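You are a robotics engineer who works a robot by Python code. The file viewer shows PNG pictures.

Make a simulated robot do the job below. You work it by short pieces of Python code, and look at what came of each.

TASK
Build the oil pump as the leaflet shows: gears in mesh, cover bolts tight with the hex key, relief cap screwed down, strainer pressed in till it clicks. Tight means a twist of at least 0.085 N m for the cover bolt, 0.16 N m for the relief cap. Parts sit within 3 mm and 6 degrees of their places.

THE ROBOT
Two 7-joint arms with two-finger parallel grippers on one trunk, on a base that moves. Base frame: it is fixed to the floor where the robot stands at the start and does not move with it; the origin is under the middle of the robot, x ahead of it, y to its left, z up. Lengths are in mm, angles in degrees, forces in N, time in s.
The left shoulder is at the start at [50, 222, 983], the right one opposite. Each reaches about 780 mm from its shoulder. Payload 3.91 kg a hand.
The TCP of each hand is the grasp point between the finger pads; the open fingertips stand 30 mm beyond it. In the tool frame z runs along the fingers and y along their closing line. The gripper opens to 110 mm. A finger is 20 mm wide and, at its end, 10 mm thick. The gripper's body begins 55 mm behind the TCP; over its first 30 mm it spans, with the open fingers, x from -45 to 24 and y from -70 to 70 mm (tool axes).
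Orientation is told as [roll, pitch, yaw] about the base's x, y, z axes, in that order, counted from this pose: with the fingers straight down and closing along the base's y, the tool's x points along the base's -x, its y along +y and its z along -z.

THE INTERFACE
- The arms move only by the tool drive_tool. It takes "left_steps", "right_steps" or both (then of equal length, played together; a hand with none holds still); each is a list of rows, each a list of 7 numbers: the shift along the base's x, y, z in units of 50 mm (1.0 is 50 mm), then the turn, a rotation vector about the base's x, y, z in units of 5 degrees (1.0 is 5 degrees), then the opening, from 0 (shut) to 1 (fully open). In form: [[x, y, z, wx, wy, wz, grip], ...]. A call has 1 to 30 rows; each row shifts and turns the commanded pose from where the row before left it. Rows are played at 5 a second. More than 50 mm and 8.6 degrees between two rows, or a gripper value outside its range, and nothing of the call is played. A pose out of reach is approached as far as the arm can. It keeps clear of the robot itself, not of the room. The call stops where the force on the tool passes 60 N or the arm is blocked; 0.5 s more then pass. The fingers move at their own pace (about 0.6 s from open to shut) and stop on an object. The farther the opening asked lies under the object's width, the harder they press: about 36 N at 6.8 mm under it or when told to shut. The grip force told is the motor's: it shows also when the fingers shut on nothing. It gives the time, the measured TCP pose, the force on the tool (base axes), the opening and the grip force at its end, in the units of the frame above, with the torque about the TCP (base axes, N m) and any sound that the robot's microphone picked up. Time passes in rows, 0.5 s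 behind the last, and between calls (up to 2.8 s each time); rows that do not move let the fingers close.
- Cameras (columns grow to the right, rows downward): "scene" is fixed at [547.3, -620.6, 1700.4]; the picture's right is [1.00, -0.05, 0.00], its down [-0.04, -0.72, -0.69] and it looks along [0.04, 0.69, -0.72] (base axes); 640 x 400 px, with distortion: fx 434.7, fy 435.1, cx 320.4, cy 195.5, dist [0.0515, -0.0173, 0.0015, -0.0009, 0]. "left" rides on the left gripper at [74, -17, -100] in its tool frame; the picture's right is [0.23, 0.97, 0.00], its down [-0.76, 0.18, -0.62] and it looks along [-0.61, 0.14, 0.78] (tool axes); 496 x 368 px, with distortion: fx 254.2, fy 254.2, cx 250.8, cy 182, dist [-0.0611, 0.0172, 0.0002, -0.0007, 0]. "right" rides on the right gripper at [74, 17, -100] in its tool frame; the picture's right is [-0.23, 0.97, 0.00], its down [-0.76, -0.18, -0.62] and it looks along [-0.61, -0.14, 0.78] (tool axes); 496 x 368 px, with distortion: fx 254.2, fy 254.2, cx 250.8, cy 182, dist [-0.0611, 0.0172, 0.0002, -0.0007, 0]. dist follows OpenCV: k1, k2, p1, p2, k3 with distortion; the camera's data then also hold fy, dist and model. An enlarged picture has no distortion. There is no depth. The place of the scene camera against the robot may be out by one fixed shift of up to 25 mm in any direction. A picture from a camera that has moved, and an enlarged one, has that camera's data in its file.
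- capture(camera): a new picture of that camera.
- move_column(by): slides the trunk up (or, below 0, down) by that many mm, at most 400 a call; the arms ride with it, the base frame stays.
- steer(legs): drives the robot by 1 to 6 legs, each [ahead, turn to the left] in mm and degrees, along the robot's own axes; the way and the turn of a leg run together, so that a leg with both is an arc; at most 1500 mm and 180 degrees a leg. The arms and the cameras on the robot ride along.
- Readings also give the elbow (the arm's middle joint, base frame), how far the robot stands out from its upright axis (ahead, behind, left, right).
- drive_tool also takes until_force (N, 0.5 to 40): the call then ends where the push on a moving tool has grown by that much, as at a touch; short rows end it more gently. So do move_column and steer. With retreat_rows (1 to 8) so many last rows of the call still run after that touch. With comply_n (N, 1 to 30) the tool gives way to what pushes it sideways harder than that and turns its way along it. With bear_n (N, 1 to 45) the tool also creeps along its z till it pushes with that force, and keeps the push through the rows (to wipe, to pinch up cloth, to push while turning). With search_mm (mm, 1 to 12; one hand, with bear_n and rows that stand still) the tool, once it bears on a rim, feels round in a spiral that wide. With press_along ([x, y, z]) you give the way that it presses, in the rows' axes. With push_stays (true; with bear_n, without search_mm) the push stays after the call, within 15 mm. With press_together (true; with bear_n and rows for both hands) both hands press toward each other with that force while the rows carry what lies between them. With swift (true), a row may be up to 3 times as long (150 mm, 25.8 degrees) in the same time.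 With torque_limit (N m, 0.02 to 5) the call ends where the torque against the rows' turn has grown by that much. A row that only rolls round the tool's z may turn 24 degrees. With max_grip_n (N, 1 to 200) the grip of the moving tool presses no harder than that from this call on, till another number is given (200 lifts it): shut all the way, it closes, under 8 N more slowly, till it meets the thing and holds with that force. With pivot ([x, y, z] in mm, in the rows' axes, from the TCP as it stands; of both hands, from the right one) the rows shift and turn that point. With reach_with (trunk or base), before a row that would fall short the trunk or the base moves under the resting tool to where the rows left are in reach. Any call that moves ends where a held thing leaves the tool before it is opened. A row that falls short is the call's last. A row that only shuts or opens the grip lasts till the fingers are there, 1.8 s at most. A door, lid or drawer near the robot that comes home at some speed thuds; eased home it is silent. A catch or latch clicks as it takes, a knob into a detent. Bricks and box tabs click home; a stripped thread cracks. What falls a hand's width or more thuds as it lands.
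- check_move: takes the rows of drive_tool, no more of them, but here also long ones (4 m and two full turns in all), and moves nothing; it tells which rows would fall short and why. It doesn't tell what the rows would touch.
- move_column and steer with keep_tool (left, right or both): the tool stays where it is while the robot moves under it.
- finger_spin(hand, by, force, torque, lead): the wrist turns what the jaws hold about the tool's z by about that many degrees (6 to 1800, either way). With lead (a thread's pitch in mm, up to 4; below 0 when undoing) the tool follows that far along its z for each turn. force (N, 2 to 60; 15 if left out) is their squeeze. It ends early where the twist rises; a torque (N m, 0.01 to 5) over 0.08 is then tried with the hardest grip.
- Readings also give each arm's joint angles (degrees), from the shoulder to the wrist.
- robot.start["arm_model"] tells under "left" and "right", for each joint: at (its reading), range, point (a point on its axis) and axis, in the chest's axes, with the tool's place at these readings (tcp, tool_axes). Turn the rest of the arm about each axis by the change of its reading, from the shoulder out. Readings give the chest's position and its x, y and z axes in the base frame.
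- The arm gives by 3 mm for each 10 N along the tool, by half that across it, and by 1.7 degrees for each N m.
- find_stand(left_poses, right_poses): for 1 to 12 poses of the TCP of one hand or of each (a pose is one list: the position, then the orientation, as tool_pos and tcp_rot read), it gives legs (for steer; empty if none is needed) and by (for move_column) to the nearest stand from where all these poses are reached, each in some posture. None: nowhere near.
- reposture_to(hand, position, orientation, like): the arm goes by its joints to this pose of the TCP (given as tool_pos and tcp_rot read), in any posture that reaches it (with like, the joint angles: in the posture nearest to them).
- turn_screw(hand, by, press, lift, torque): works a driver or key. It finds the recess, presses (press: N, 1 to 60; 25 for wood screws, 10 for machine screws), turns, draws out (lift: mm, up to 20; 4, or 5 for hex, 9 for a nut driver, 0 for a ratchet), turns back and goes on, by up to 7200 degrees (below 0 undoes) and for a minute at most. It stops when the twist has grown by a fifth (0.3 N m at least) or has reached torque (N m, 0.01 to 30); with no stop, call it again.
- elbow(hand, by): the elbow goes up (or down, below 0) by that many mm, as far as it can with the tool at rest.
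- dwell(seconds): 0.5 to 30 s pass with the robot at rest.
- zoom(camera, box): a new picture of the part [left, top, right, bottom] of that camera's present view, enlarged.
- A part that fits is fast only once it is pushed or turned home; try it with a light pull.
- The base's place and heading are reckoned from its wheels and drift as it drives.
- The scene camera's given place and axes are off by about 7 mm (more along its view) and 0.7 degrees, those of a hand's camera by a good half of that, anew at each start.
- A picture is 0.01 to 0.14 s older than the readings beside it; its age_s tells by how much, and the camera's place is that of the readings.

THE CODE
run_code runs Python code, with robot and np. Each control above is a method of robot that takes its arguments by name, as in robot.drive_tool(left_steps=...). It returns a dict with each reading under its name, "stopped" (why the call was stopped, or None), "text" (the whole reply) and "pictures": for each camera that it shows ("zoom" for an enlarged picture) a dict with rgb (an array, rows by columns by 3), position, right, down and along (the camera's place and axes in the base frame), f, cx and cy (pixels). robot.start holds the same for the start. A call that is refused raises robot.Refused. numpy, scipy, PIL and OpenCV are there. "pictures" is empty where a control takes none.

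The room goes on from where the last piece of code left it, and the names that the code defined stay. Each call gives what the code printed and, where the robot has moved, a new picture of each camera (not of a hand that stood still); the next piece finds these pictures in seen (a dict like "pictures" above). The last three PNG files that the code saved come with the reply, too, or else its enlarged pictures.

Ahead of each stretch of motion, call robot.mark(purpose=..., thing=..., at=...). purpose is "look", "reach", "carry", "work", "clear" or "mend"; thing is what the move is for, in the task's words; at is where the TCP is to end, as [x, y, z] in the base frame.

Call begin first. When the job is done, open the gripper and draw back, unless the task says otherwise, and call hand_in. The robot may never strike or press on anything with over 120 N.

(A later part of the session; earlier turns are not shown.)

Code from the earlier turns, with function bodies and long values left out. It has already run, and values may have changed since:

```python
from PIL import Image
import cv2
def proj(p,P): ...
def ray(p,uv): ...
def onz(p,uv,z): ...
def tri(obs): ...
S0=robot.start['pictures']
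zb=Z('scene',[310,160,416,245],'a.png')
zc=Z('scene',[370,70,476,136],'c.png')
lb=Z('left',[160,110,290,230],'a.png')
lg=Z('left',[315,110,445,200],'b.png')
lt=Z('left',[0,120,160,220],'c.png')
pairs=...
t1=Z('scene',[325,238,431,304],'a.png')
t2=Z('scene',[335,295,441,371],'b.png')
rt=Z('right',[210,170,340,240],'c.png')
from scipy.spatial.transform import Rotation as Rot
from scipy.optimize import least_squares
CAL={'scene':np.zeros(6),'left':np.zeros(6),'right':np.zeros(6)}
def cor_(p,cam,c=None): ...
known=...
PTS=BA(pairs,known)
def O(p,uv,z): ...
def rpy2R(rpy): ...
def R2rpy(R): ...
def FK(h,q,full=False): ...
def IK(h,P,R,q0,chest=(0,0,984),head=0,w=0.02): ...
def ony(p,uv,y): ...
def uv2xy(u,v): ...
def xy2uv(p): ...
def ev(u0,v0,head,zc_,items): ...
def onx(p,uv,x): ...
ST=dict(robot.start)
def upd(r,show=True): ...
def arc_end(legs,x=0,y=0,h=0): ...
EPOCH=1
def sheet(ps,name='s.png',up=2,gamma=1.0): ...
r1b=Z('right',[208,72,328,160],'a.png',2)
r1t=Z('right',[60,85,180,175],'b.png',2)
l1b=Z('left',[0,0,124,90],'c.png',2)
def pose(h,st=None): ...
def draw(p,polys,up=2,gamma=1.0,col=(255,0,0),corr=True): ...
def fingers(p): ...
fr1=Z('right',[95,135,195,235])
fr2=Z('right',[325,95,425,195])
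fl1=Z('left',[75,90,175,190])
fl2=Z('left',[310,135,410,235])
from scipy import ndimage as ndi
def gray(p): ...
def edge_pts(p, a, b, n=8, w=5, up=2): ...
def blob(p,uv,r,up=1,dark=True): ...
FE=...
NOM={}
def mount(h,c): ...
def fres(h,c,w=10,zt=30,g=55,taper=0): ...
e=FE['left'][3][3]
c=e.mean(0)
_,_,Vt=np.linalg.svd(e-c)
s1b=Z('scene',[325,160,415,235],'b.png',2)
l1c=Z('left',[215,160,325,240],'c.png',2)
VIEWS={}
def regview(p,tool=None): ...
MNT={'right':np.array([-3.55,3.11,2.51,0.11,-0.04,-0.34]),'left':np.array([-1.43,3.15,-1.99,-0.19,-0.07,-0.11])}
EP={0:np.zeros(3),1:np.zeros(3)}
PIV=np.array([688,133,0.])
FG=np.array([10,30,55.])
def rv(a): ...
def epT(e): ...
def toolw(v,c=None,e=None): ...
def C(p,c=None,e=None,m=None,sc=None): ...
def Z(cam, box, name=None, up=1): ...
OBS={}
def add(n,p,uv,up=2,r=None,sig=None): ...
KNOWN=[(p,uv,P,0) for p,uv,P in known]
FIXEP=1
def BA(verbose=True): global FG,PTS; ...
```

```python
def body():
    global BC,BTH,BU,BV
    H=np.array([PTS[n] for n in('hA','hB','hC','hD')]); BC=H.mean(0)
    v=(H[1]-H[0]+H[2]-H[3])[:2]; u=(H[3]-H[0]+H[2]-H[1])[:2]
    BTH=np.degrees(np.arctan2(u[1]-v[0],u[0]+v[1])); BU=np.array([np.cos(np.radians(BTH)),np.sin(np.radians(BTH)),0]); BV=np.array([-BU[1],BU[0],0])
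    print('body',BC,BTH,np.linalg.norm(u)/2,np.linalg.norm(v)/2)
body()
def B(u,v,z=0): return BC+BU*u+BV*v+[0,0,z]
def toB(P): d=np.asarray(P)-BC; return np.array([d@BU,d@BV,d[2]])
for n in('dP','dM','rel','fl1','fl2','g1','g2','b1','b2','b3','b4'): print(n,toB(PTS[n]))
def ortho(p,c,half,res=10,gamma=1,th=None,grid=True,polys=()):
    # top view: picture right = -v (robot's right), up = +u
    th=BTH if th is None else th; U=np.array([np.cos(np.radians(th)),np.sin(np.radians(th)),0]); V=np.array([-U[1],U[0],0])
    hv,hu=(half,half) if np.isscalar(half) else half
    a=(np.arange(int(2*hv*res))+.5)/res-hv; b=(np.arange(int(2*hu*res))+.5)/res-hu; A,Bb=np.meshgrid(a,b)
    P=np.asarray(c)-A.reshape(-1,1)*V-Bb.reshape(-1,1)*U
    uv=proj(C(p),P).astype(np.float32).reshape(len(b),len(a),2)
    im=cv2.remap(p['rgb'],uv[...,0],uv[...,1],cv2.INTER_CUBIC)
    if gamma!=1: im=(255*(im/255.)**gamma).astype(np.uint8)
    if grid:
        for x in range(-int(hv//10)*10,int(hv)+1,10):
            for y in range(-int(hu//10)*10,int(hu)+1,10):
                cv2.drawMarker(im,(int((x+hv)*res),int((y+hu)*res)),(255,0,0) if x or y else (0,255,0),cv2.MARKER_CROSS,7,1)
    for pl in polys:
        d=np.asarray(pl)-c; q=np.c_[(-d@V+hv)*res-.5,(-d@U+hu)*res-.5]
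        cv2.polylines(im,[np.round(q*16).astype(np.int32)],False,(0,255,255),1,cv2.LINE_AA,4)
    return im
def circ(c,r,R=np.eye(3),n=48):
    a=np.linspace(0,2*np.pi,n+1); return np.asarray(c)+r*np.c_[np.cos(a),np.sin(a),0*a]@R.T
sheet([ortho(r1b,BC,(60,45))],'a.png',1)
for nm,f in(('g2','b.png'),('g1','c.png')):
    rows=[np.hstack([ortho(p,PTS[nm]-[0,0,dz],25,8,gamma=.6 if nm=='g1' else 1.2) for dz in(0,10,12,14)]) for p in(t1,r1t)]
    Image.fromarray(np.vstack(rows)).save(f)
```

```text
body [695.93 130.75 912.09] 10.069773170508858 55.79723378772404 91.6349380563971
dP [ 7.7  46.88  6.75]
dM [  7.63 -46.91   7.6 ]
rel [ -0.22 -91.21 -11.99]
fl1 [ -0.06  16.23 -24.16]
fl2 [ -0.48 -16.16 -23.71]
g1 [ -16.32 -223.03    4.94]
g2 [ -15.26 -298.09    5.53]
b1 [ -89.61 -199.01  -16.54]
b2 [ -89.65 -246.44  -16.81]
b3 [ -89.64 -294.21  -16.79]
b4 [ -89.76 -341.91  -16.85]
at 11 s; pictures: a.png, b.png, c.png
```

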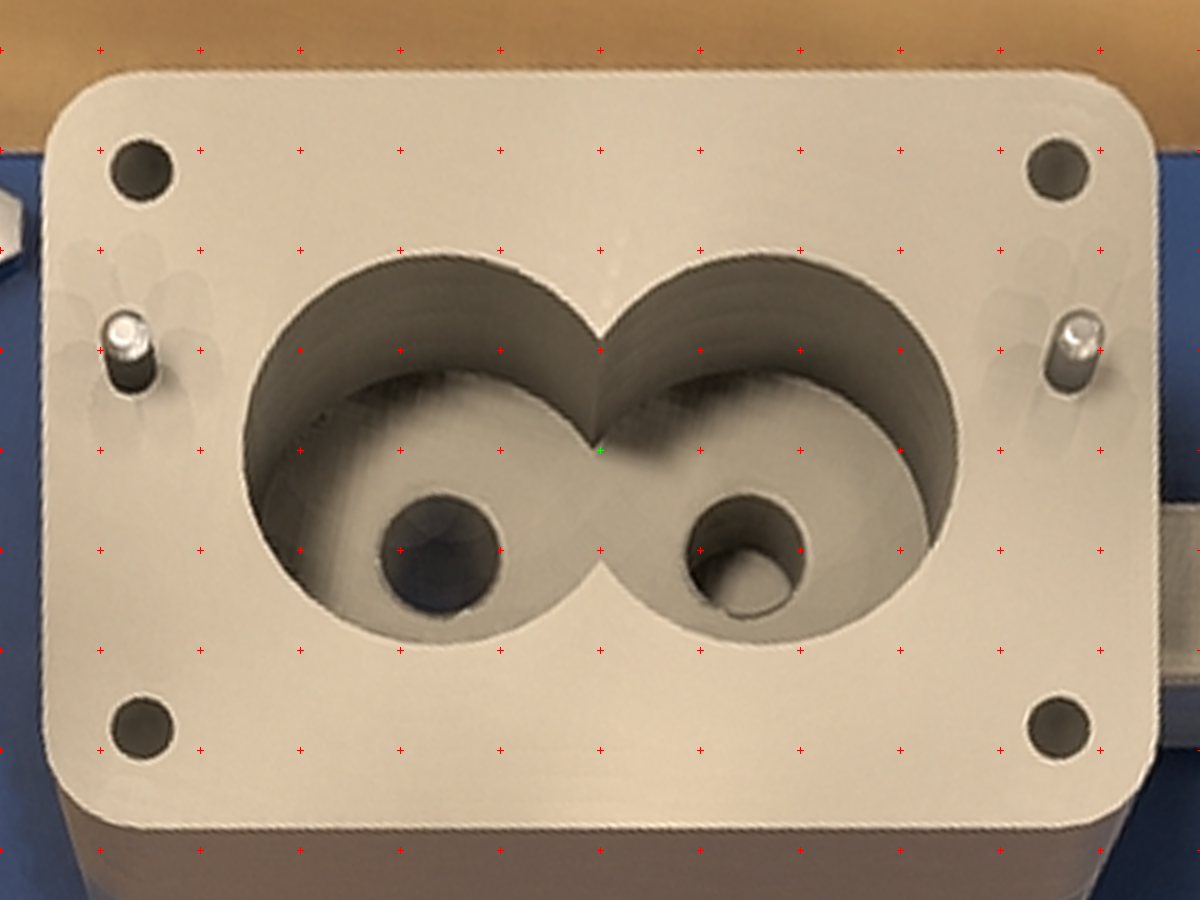

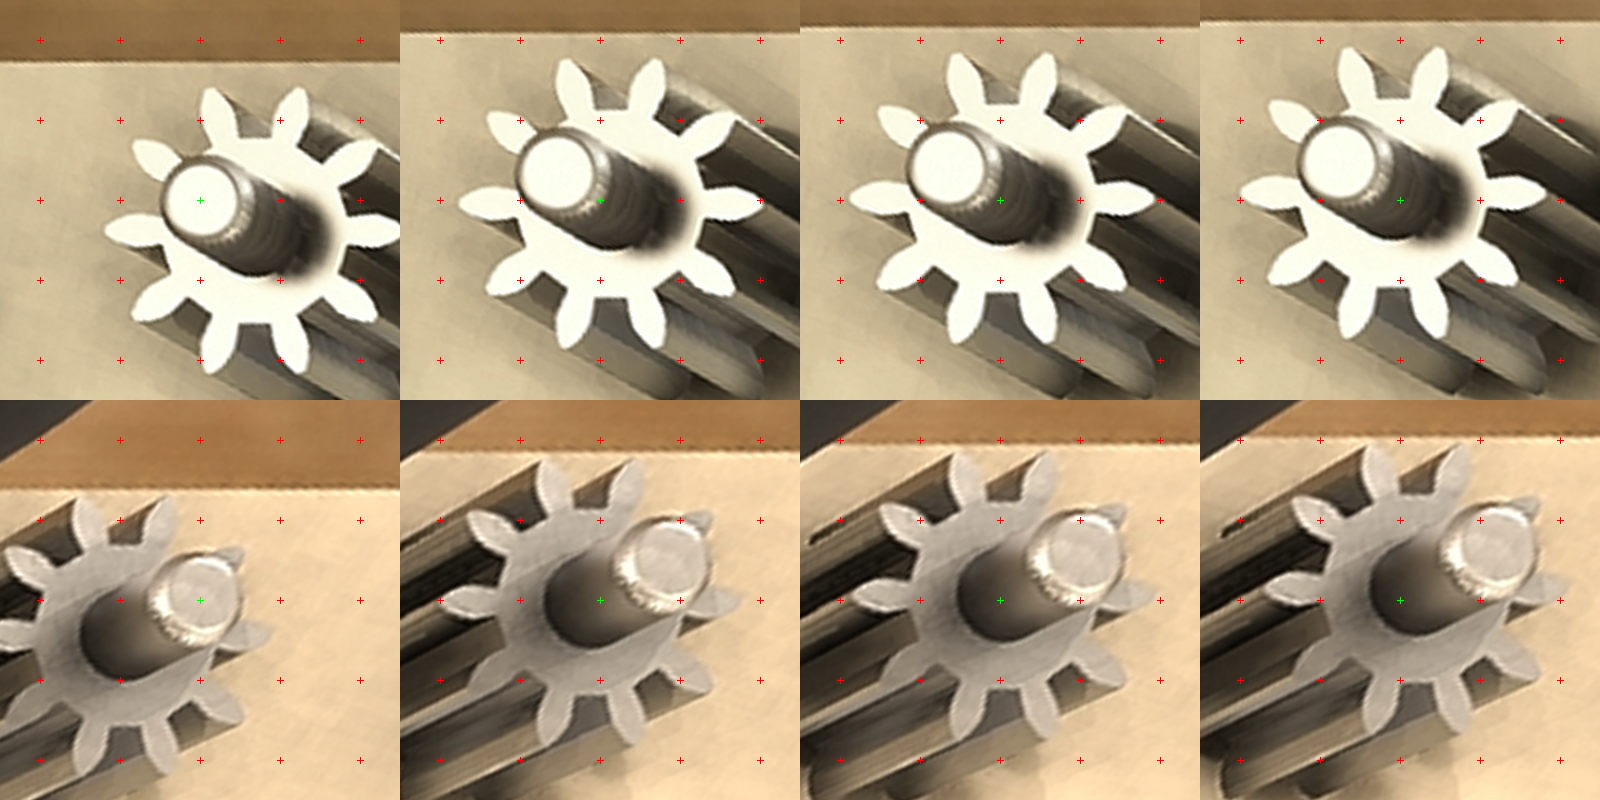

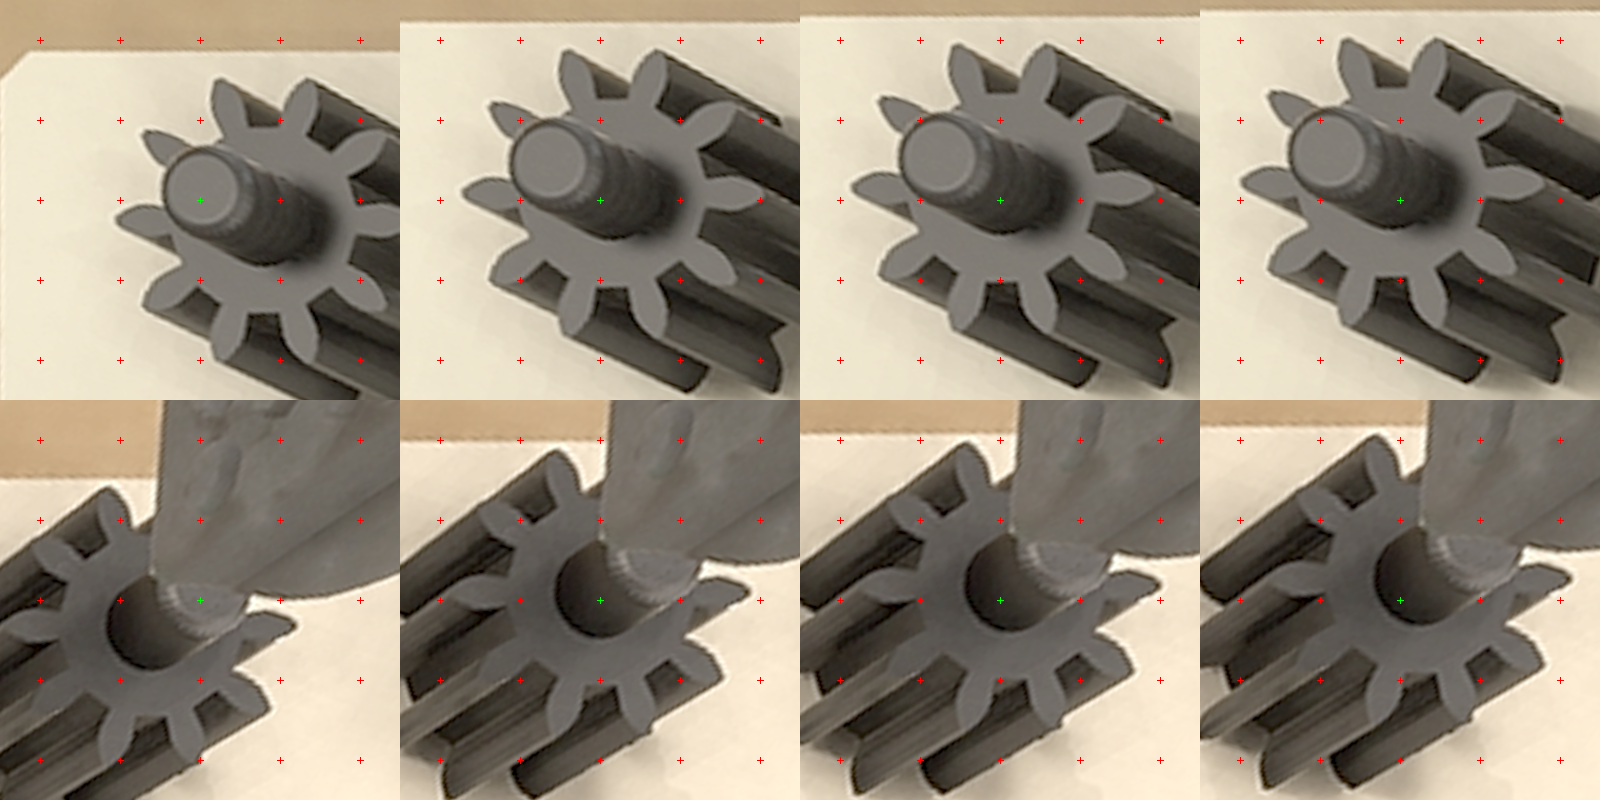

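```python
def Ryaw(y): return rpy2R([0,0,y])
def yawof(R): return R2rpy(R)[2]
EST={h:toolw(VIEWS[p['view']]) for h,p in(('right',r1b),('left',l1b))}   # world estimate of the tool poses
GRIP={'left':1.0,'right':1.0}
def plan(h,wps,step=35,astep=7.5,blend=25,ease=True,start=None):
    P0,R0=start or EST[h]; W=[(np.array(P0),R0,GRIP[h])]
    for w in wps:
        P,R,g=(list(w)+[None,None])[:3]
        R=W[-1][1] if R is None else (Ryaw(R) if np.isscalar(R) else R)
        W.append((W[-1][0] if P is None else np.array(P,float),R,W[-1][2] if g is None else g/110.))
    def lerp(a,b,t): return (a[0]+(b[0]-a[0])*t, Rot.from_rotvec(Rot.from_matrix(b[1]@a[1].T).as_rotvec()*t).as_matrix()@a[1], a[2]+(b[2]-a[2])*t)
    D=[W[0]]; 
    for i in range(1,len(W)):
        if i<len(W)-1 and blend:
            l0=np.linalg.norm(W[i][0]-W[i-1][0]); l1=np.linalg.norm(W[i+1][0]-W[i][0])
            a=lerp(W[i],W[i-1],min(.45,blend/max(l0,1e-6))); b=lerp(W[i],W[i+1],min(.45,blend/max(l1,1e-6)))
            s0=D[-1]; D+=[lerp(s0,a,t) for t in np.linspace(0,1,21)[1:]]
            D+=[lerp(lerp(a,W[i],t),lerp(W[i],b,t),t) for t in np.linspace(0,1,13)[1:]]
        else:
            s0=D[-1]; D+=[lerp(s0,W[i],t) for t in np.linspace(0,1,21)[1:]]
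    ds=[max(np.linalg.norm(b[0]-a[0])/step,np.degrees(Rot.from_matrix(b[1]@a[1].T).magnitude())/astep,1e-9) for a,b in zip(D,D[1:])]
    S=np.r_[0,np.cumsum(ds)]; L=S[-1]
    def sample(n=None):
        m=n or (int(np.ceil(L+1.2)) if ease else max(1,int(np.ceil(L-1e-6))))
        w=np.ones(m)
        if ease and m>=3: w[0]=.5; w[-1]=.35
        s=np.cumsum(w)/w.sum()*L; out=[]
        for x in s:
            i=min(np.searchsorted(S,x,side='left')-1,len(ds)-1); i=max(i,0); out.append(lerp(D[i],D[i+1],min(1,(x-S[i])/ds[i])))
        return [W[0]]+out
    return sample
def torows(seq):
    Re,_=epT(EP[EPOCH]); rows=[]
    for a,b in zip(seq,seq[1:]):
        rows.append([float(x) for x in np.r_[Re.T@(b[0]-a[0])/50,Re.T@np.degrees(Rot.from_matrix(b[1]@a[1].T).as_rotvec())/5,np.clip(b[2],0,1)]])
    return rows
def readw(h):
    Re,te=epT(EP[EPOCH]); P,R=pose(h); return Re@P+te,Re@R
def brief(r,hs):
    print('t',r.get('time'),'stopped:',r['stopped'])
    known=('time','left_','right_','trunk','robot x','stands','chest')
    for l in r['text'].split('\n'):
        if not l.startswith(known): print('  |',l)
    for h in hs:
        P,R=readw(h); print(' ',h,'read',P,'B',toB(P),'rpy',R2rpy(R),'read-est',P-EST[h][0],'gap',ST[h+'_finger_gap'],'gf',ST[h+'_grasp_force'])
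        print('     F',ST[h+'_wrist_force'],r.get(h+'_mean force'),'T',ST[h+'_torque'],'q',ST[h+'_joint angles'])
def go(check=False,hold=0,opts={},n=None,**kw):
    hs=[h for h in('left','right') if h in kw]; wp={h:kw.pop(h) for h in hs}
    sm={h:plan(h,wp[h],**kw) for h in hs}; n=n or max(len(sm[h]())-1 for h in hs)
    seq={h:sm[h](n) for h in hs}
    for h in hs: seq[h]+=[seq[h][-1]]*hold
    rows={h+'_steps':torows(seq[h]) for h in hs}; N=n+hold
    if check:
        print(N,'rows:',robot.check_move(**{k:v[:30] for k,v in rows.items()})['text']); return
    for i in range(0,N,30):
        r=upd(robot.drive_tool(**{k:v[i:i+30] for k,v in rows.items()},**opts),False)
        if r['stopped']: break
    for h in hs:
        GRIP[h]=seq[h][-1][2]; EST[h]=seq[h][-1][:2]
    brief(r,hs)
    for h in hs:
        if r['stopped'] or 'bear_n' in opts or 'comply_n' in opts or np.linalg.norm(readw(h)[0]-EST[h][0])>3.5: EST[h]=readw(h); print('  est reset',h)
    return r
def grip(h,mm,n=1,**opts):
    GRIP[h]=mm/110.; r=upd(robot.drive_tool(**{h+'_steps':[[0,0,0,0,0,0,GRIP[h]]]*n},**opts),False); brief(r,[h]); return r
def mark(purpose,thing,at):
    Re,te=epT(EP[EPOCH]); robot.mark(purpose=purpose,thing=thing,at=[round(float(a),1) for a in Re.T@(np.asarray(at)-te)])
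def ZP(cam,P,mm,name=None,up=2):
    # zoom on world point P, box about mm wide
    p=robot.capture(camera=cam)['pictures'][cam]; p['cam']=cam; p['ep']=EPOCH
    if cam!='scene': p['tool']=pose(cam); regview(p)
    q=C(p); uv=proj(q,P)[0]; H,W=p['rgb'].shape[:2]
    w=min(max(mm*p['f']/((np.asarray(P)-q['position'])@q['along']),W/7),W); hh=w*H/W
    x0=np.clip(uv[0]-w/2,0,W-w); y0=np.clip(uv[1]-hh/2,0,H-hh)
    return Z(cam,[x0,y0,x0+w,y0+hh],name,up)
G1=B(-15,-223.9); G1[2]=905.8; G2=B(-14.9,-298.4); G2[2]=905.8
YG=BTH-45
wp=[(G1+[0,0,130],YG,40),(G1+[0,0,70],YG,40)]
go(right=wp,check=True)
mark('reach','dark gear',G1+[0,0,70]); go(right=wp,blend=40)
g1p=ZP('right',G1,80,'a.png')
```

```text
11 rows: every row is in reach
t 13.5 stopped: None
  | right joints allow a turn about the tool's z of: [280.0, -60.0]
  right read [718.5 -94.  975.9] B [ -17.07 -225.23   63.81] rpy [ -0.1  -0.1 -34.9] read-est [-1.81 -1.67  0.1 ] gap 40.9 gf 0.0
     F [-0.1, -0.4, -0.1] None T [0.0, 0.01, -0.01] q [117.4, 68.9, -124.2, 106.0, -83.1, 79.5, -106.1]
at 14 s; pictures: scene, right, a.png
```

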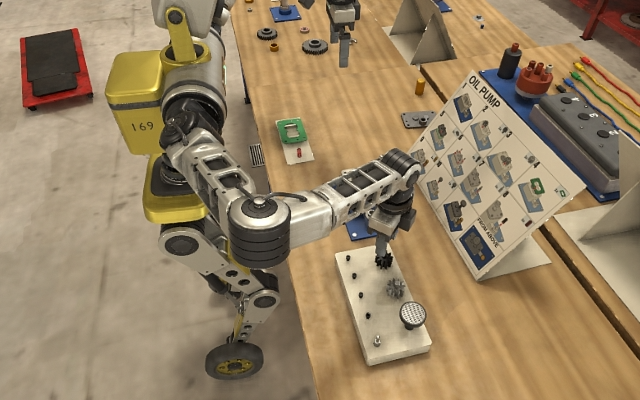

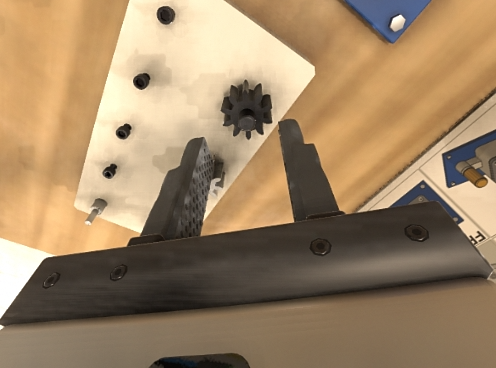

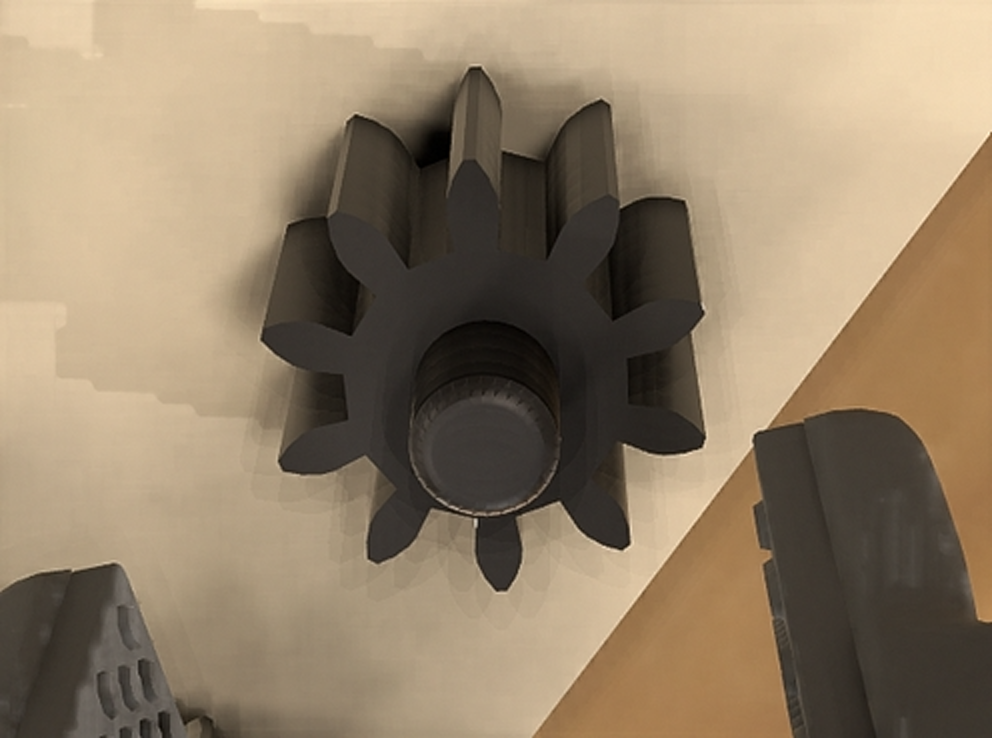

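```python
r2b=Z('right',[75,0,215,104]); r2c=Z('right',[65,100,215,230]); r2d=Z('right',[345,0,445,74])
sheet([r2b,r2c],'a.png');sheet([r2d],'b.png')
tips=[(474,160),(617,196),(704,313),(704,440),(627,547),(502,590),(373,560),(280,464),(263,337),(331,214)]
for z in(904.8,905.8,906.8):
    T=np.array([O(g1p,(np.array(t)+.5)/2-.5,z) for t in tips]); c=T.mean(0); d=T-c
    print(z,c,toB(c),np.linalg.norm(d,axis=1).mean(),(np.degrees(np.arctan2(d[:,1],d[:,0]))-BTH)%36)
v=VIEWS[g1p['view']];print(v['Pt'],v['Pc'],EST['right'][0])
```

```text
904.8 [720.95 -94.04 904.8 ] [ -14.67 -225.7    -7.29] 18.88837627508626 [17.05 17.67 16.74 18.38 17.9  17.74 17.68 17.24 18.56 18.25]
905.8 [720.66 -93.71 905.8 ] [ -14.9  -225.32   -6.29] 18.77719012054964 [17.05 17.67 16.74 18.38 17.9  17.74 17.68 17.24 18.56 18.25]
906.8 [720.37 -93.37 906.8 ] [ -15.12 -224.94   -5.29] 18.66600396601303 [17.05 17.67 16.74 18.38 17.9  17.74 17.68 17.24 18.56 18.25]
[718.5 -94.  975.9] [719.41 -92.89 976.69] [720.31 -92.33 975.8 ]
at 14 s; pictures: a.png, b.png
```

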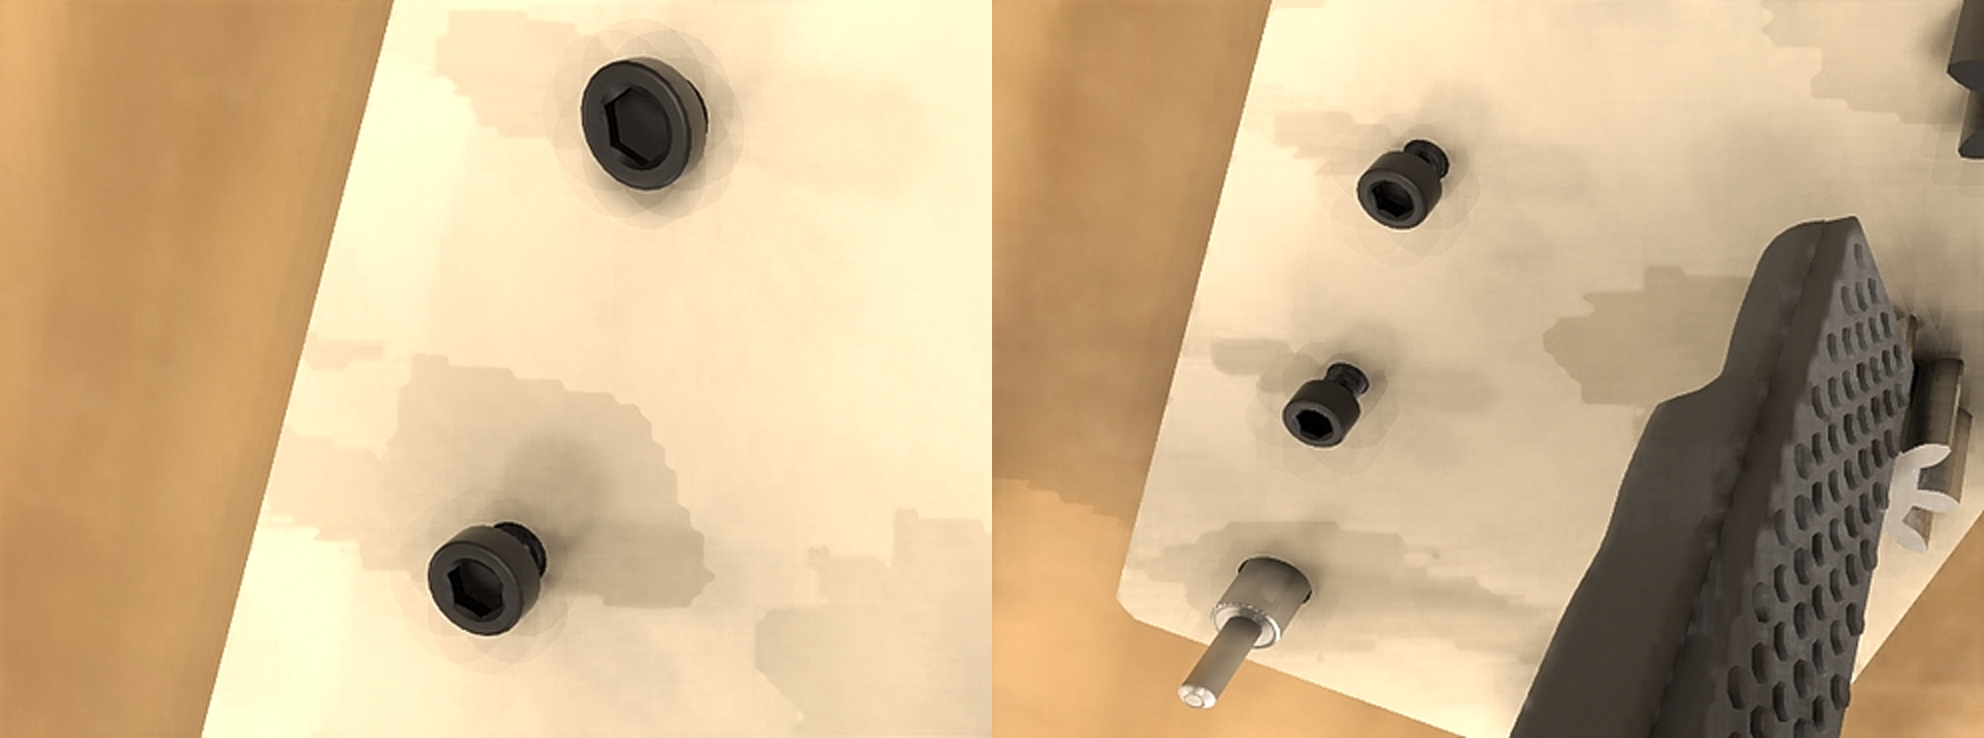

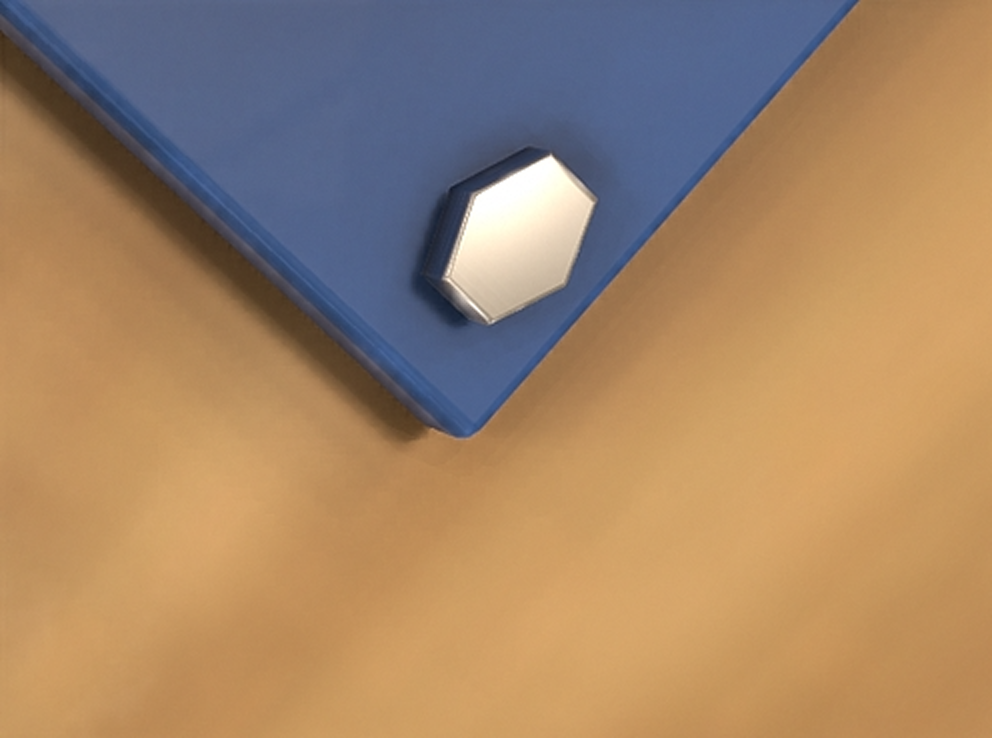

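```python
add('b1',r2b,(637,124));add('b2',r2b,(476,587));add('b3',r2c,(1388-992,199));add('b4',r2c,(1314-992,422));add('pl',r2c,(1196-992,699));add('pl',t2,(267,219),1);add('pl',lt,(52,187),1)
add('pbD',r2d,(521,238))
OBS['g1']=[o for o in OBS['g1'] if o[0] is not r1t]; add('g1',g1p,(484,451))
uv=proj(C(g1p),np.mean([O(g1p,(np.array(t)+.5)/2-.5,905.8) for t in tips],0))[0]; add('g1f',g1p,uv,1,sig=.6)
P=PTS['g1']; 
add('g1f',t1,proj(C(t1),P+[0,0,-12]+BU*1.5-BV*.4)[0],1); add('g1f',r1t,proj(C(r1t),P+[0,0,-12]+BU*1.9-BV*1.4)[0],1)
BA(); body()
print(toolw(VIEWS[g1p['view']])[0])
```

```text
cost 19.4 n 144 scene [  1.84  17.6  -11.53  -0.83   0.27   0.54] 
mnt {'right': array([-3.  ,  2.82,  1.58,  0.04,  0.07, -0.5 ]), 'left': array([-0.9 ,  2.99, -2.73, -0.22, -0.03, -0.12])} fg [ 9.84 29.98 55.3 ] ep {0: array([ 5.2 , -7.29, -0.16]), 1: array([0., 0., 0.])}
left 0 c [-0.03 -0.01 -0.19  0.    0.01  0.  ] tool-avg [-0.68  1.   -0.53]
right 1 c [-0.17 -0.03 -0.12 -0.01  0.02  0.  ] tool-avg [-0.74  1.09  0.03]
right 2 c [-0.14 -0.03  0.52  0.01 -0.01 -0.01] tool-avg [-0.68  0.41 -0.76]
left 3 c [ 0.14 -0.12 -0.1   0.01 -0.01 -0.01] tool-avg [ 0.28 -0.03 -0.7 ]
right 4 c [-0.03  0.19  0.   -0.02  0.    0.04] tool-avg [-0.46 -0.56 -0.4 ]
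hA [676.93  80.14 911.43] [0.1, 0.1, 0.0]
hB [660.95 170.61 911.25] [0.0, 0.2, 0.1, 0.1]
hC [716.04 180.41 911.27] [0.1, 0.1, 0.1]
hD [732.08  89.94 911.34] [0.1, 0.1, 0.1]
dP [695.87 177.9  918.15] [0.8, 0.9, 0.3]
dM [712.27  85.3  918.91] [0.5, 1.0, 0.5]
rel [712.27  40.15 899.21] [0.8, 0.3, 1.0]
pbB [636.46 190.02 859.98] [0.1, 0.1]
pbD [765.54  21.64 860.94] [0.2, 0.4, 0.1, 0.1]
fl1 [693.62 146.27 887.1 ] [1.5, 0.5, 0.4]
pbC [732.   206.62 861.98] [0.1, 0.2]
fl2 [698.89 114.22 887.51] [0.1, 0.1]
pbA [669.2    4.37 861.45] [0.7, 0.5]
b1 [642.85 -81.94 894.52] [0.4, 0.7, 0.2, 0.1]
b2 [ 651.1  -128.91  894.34] [0.2, 0.1, 0.2, 0.2]
b3 [ 659.21 -176.13  894.55] [0.6, 0.3, 0.7, 0.8]
g2 [ 733.67 -166.97  916.81] [0.4, 0.5]
g1 [720.35 -93.54 917.61] [1.4, 0.5]
b4 [ 667.64 -223.18  894.04] [0.3, 0.2, 0.9, 0.8]
cv1 [886.29 425.58 856.41] [0.0, 0.0]
cv2 [884.25 481.62 856.27] [0.0, 0.0]
cv3 [976.27 485.11 856.2 ] [0.0, 0.0]
cvboss [931.81 431.83 870.71] [0.1, 0.1]
gA [505.36 365.26 863.34] [0.1, 0.1]
gB [489.03 456.85 862.19] [0.3, 0.3]
gC [544.62 467.13 861.69] [0.0, 0.0]
gD [560.32 374.63 863.47] [0.1, 0.1]
keytip [590.43  64.84 851.31] [0.0, 0.0]
pl [ 677.51 -278.19  910.63] [0.2, 0.1, 0.4]
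g1f [720.82 -93.75 905.13] [0.2, 0.2, 0.8]
body [696.5  130.27 911.32] 10.05015741996411 55.98395488341144 91.87486217936221
[718.93 -93.25 976.3 ]
at 14 s; pictures: none, as the robot has not moved
```

```python
def sync(p): EST[p['cam']]=toolw(VIEWS[p['view']])
sync(g1p); G1=PTS['g1f'].copy()
mark('reach','dark gear',G1+[0,0,31.5]); go(right=[(G1+[0,0,50],YG,30),(G1+[0,0,31.5],YG,26)],step=15,blend=8)
grip('right',0)
P,R=EST['right']; hp=ZP('right',P-[0,0,35],80)
Image.fromarray(draw(hp,[circ(P-[0,0,31.5],18.85),circ(P-[0,0,31.5],6),circ(P-[0,0,55.5],18.85)],gamma=.6)).save('a.png')
```

```text
t 15.0 stopped: None
  | right joints allow a turn about the tool's z of: [280.0, -60.0]
  right read [722.1 -93.  935.1] B [ -13.76 -224.32   23.78] rpy [ -0.1  -0.1 -34.9] read-est [ 1.28  0.75 -1.53] gap 25.4 gf 0.0
     F [0.4, 0.4, 0.5] None T [0.01, -0.01, 0.01] q [111.7, 67.7, -125.4, 104.6, -85.7, 73.5, -105.9]
t 15.5 stopped: None
  | right joints allow a turn about the tool's z of: [280.0, -60.0]
  right read [722.  -93.  935.2] B [ -13.85 -224.3    23.88] rpy [ -0.   -0.1 -34.9] read-est [ 1.18  0.75 -1.43] gap 11.2 gf 36.1
     F [-0.4, -0.3, -0.8] [-0.21, -0.13, -0.22] T [0.0, 0.01, -0.05] q [111.8, 67.7, -125.3, 104.6, -85.7, 73.5, -105.9]
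at 16 s; pictures: scene, right, a.png
```

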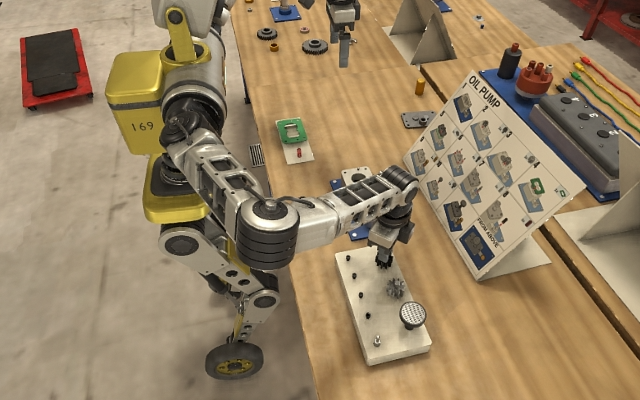

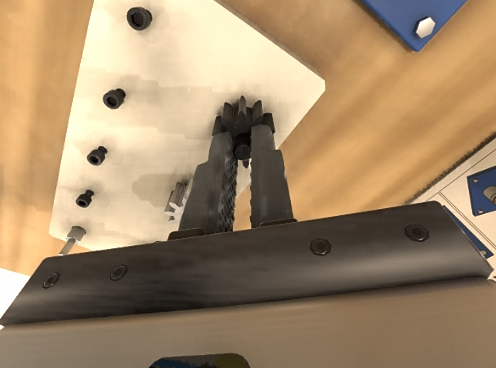

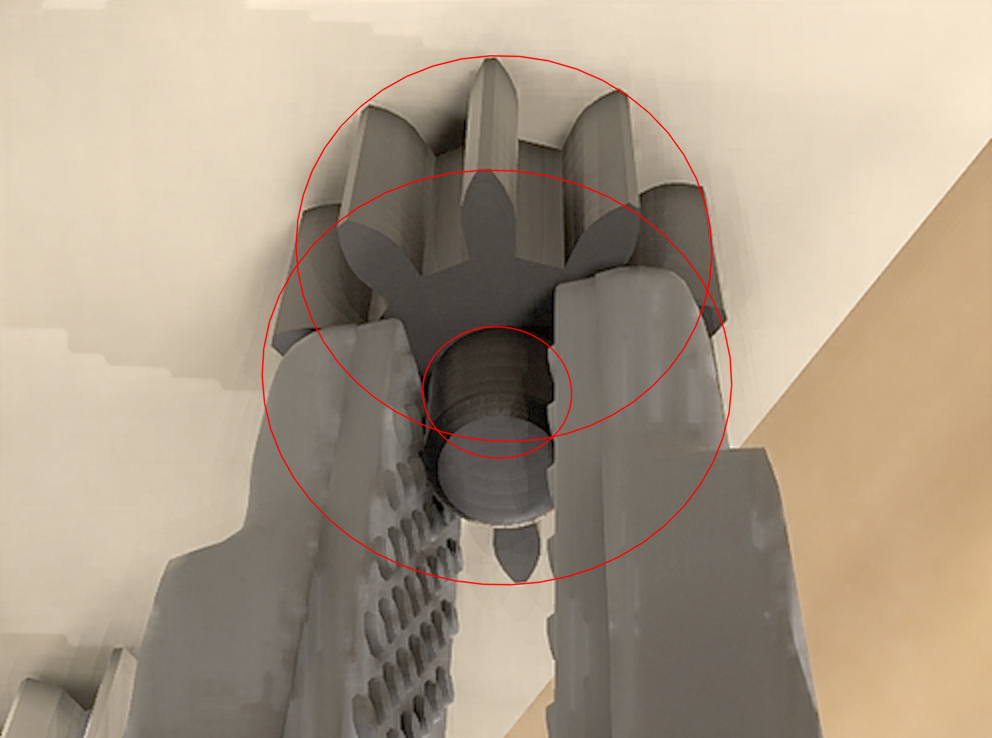

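```python
P,R=EST['right']; PK1=B(0,16.1); PK2=B(0,-16.1)
mark('carry','dark gear',PK1+[0,0,32])
go(right=[(P+[0,0,40],),],step=16)
go(right=[(P+[0,0,90],),(PK1+[0,0,115],),(PK1+[0,0,96],)],blend=35)
P,R=EST['right']
hp=ZP('right',P-[0,0,50],90); bp=ZP('right',BC,210,'b.png'); sp=ZP('scene',P-[0,0,70],200,'c.png')
Image.fromarray(draw(hp,[],gamma=.6)).save('a.png')
```

```text
t 16.8 stopped: None
  | right joints allow a turn about the tool's z of: [280.0, -60.0]
  right read [721.1 -94.  976.3] B [ -14.92 -225.13   64.98] rpy [ -0.1   0.  -34.9] read-est [ 0.28 -0.25 -0.33] gap 11.2 gf 35.7
     F [-0.6, 0.0, -2.1] None T [0.05, -0.01, 0.01] q [115.9, 68.9, -122.3, 105.4, -83.3, 80.1, -106.3]
t 19.2 stopped: None
  | right joints allow a turn about the tool's z of: [260.0, -100.0]
  right read [ 695.   146.  1006.2] B [ 1.27 15.75 94.88] rpy [  0.    0.  -34.9] read-est [ 1.31 -0.13 -1.12] gap 11.2 gf 36.0
     F [-0.1, 0.7, -2.1] None T [0.0, 0.0, 0.02] q [112.1, 33.0, -112.2, 107.8, -74.9, 75.6, -70.3]
at 19 s; pictures: scene, right, b.png, c.png, a.png
```

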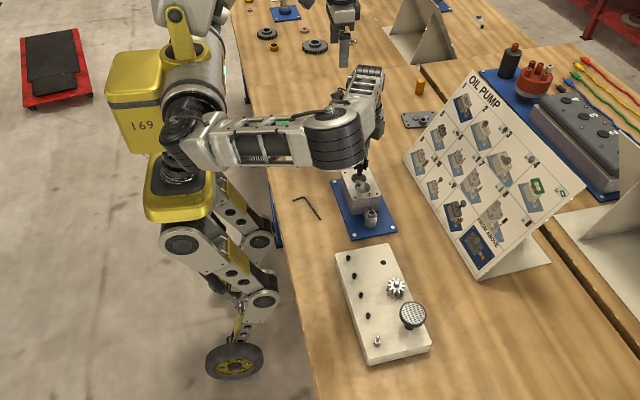

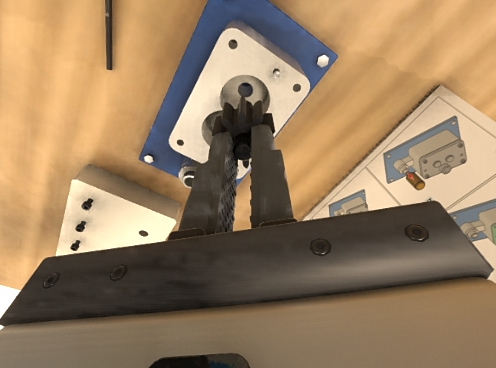

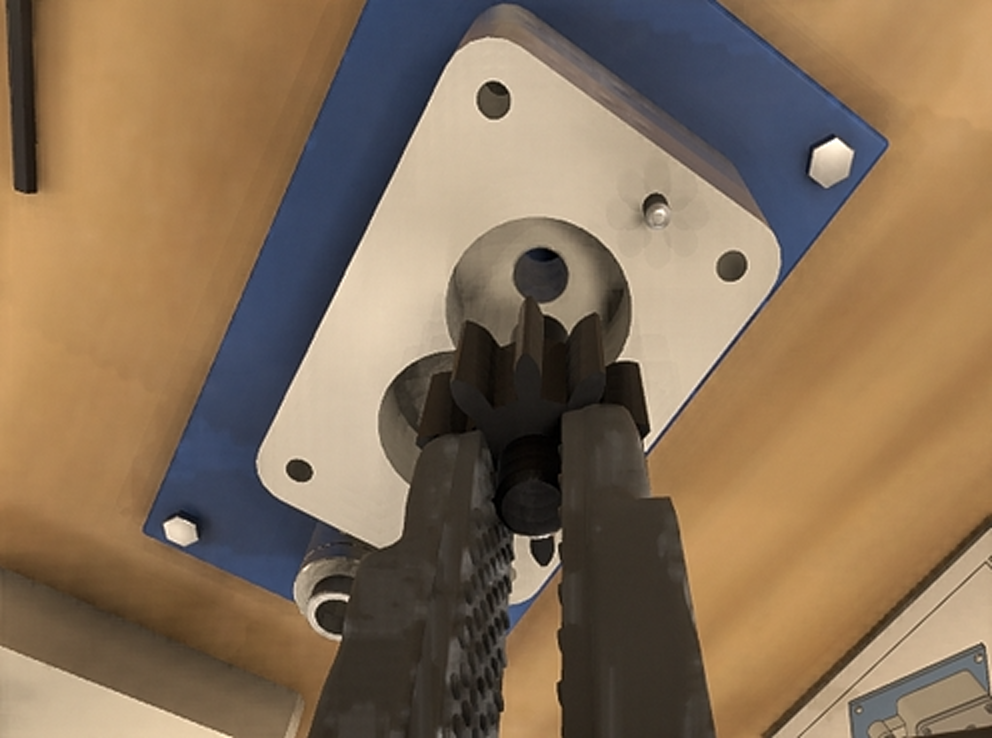

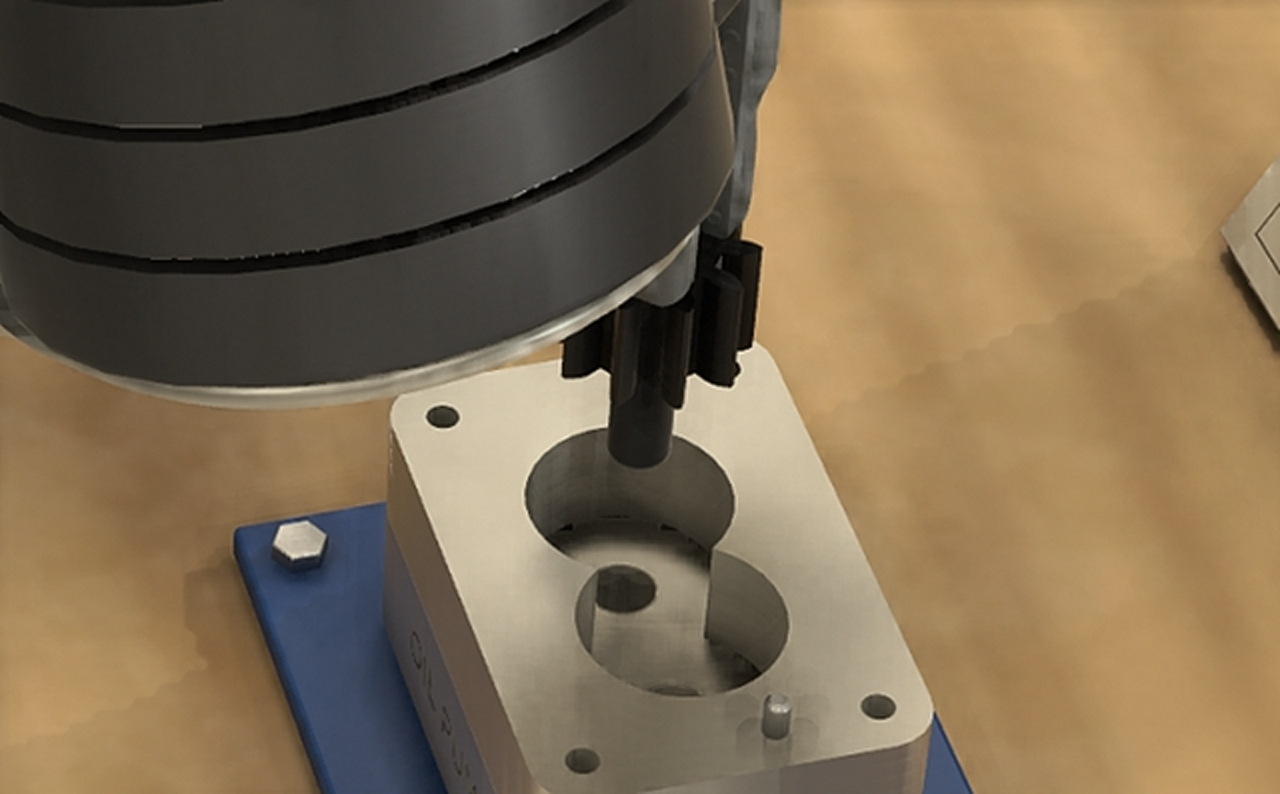

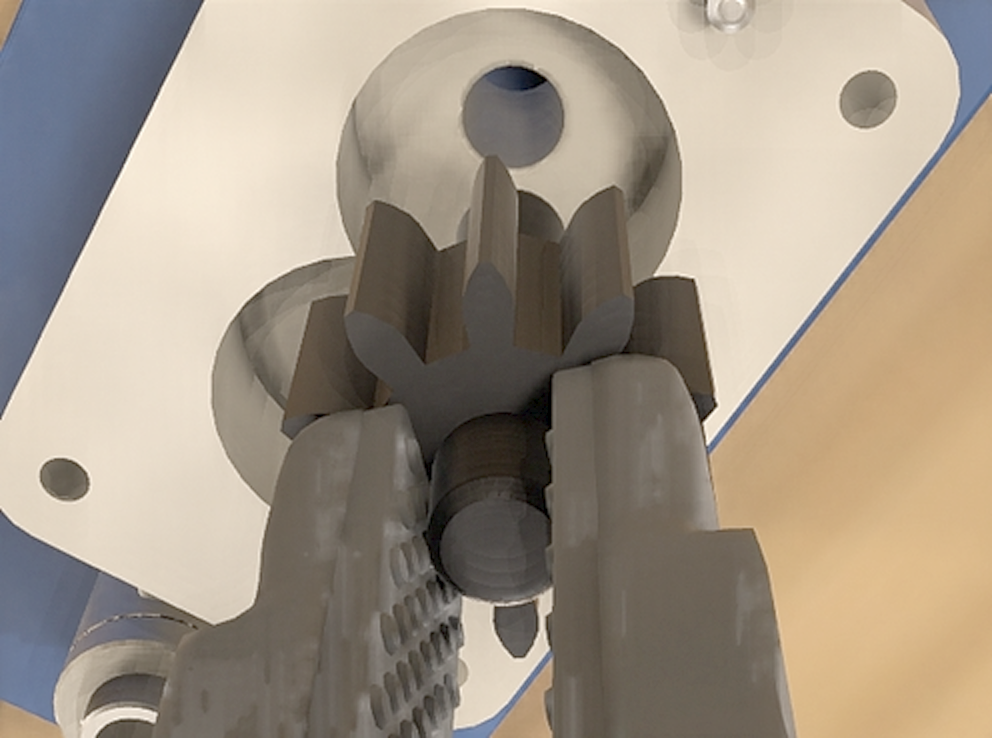

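```python
def auto(p,names,rmm=3.0):
    q=C(p)
    for n in names:
        uv=proj(q,PTS[n])[0]; r=np.linalg.norm(proj(q,circ(PTS[n],rmm))-uv,axis=1).mean()
        u2=blob(p,blob(p,uv,r*1.2),r); print(n,'shift px',u2-uv); add(n,p,u2,1,sig=.4)
auto(bp,['hA','hB','hC']); add('pbC',bp,(831,162)); add('pbA',bp,(180,530)); add('dP',bp,(657,216)); add('fl1',hp,(513,116))
BA(False); body(); sync(bp); print('tool in B',toB(EST['right'][0]),VIEWS[bp['view']]['c'],toB(PTS['fl1']))
def camT(p):
    t,Rc=mount(p['cam'],MNT[p['cam']]); q=dict(p); q['position']=t; q['right'],q['down'],q['along']=Rc.T; return q
def fitgear(p,top,bot,up=2,tilt=True):
    # top/bot: {tooth index: px}; gear frame in the tool frame
    q=camT(p)
    def res(x):
        R=rv([x[4],x[5],0]); r=[]
        for D,dz in((top,0),(bot,x[6])):
            for k,uv in D.items():
                a=np.radians(x[3]+36*k); r+=list(proj(q,x[:3]+R@[18.87*np.cos(a),18.87*np.sin(a),dz])[0]-((np.array(uv)+.5)/up-.5))
        return np.r_[np.array(r)/.7,x[4:6]/(1. if tilt else .01),(x[6]-23.8)/.3]
    s=least_squares(res,[0,0,31.5,0,0,0,23.8]); print('gear in tool',s.x,'rms',np.sqrt(np.mean(s.fun**2))); return s.x
gx=fitgear(hp,{0:(485,263),1:(633,300),-1:(346,315),5:(520,657),2:(716,407),-2:(284,429)},{0:(490,155),1:(618,188),-1:(371,203)})
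```

```text
hA shift px [-0.05 -1.01]
hB shift px [-0.17 -0.31]
hC shift px [-0.67 -0.26]
cost 21.7 n 158 scene [  2.1   17.77 -11.93  -0.83   0.25   0.56] 
mnt {'right': array([-2.93,  2.82,  1.54,  0.05,  0.07, -0.51]), 'left': array([-0.89,  2.95, -2.8 , -0.23, -0.01, -0.12])} fg [ 9.83 29.98 55.32] ep {0: array([ 5.1 , -7.42, -0.18]), 1: array([0., 0., 0.])}
body [696.44 130.25 911.15] 10.044151229472915 55.996250423576264 91.87541354738154
tool in B [ 1.61 16.06 95.46] [ 0.08  0.08  0.35 -0.02 -0.    0.03] [ -0.04  16.29 -24.23]
gear in tool [ 0.53 -0.07 30.78  9.2   0.48  0.49 23.63] rms 1.154482334791605
at 19 s; pictures: none, as the robot has not moved
```

```python
P,R=EST['right']; off=R@np.array([0.62,-0.15,0]); PK1=B(0,16.2); T=PK1-off
mark('carry','dark gear',T+[0,0,30])
go(right=[(T+[0,0,80],),(T+[0,0,64],)],step=14,blend=5)
r=go(right=[(T+[0,0,29.5],)],step=4,ease=False,opts=dict(until_force=5))
hp=ZP('right',PK1,130,'a.png')
```

```text
t 20.4 stopped: None
  | right joints allow a turn about the tool's z of: [250.0, -100.0]
  right read [693.9 146.3 975.5] B [ 0.3  16.24 64.35] rpy [ -0.1  -0.1 -34.9] read-est [-0.31  0.33  0.35] gap 11.2 gf 36.5
     F [-0.6, -0.3, -2.1] None T [-0.02, 0.0, 0.01] q [108.7, 32.5, -114.1, 108.2, -78.8, 72.5, -68.9]
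t 22.6 stopped: None
  | right joints allow a turn about the tool's z of: [250.0, -100.0]
  right read [693.6 146.3 942.5] B [ 0.   16.3  31.35] rpy [ -0.1  -0.1 -34.9] read-est [-0.61  0.33  1.85] gap 11.2 gf 36.3
     F [0.9, -0.4, -1.0] None T [-0.01, 0.0, 0.02] q [104.9, 31.7, -116.0, 107.7, -82.8, 69.4, -67.9]
at 23 s; pictures: scene, right, a.png
```

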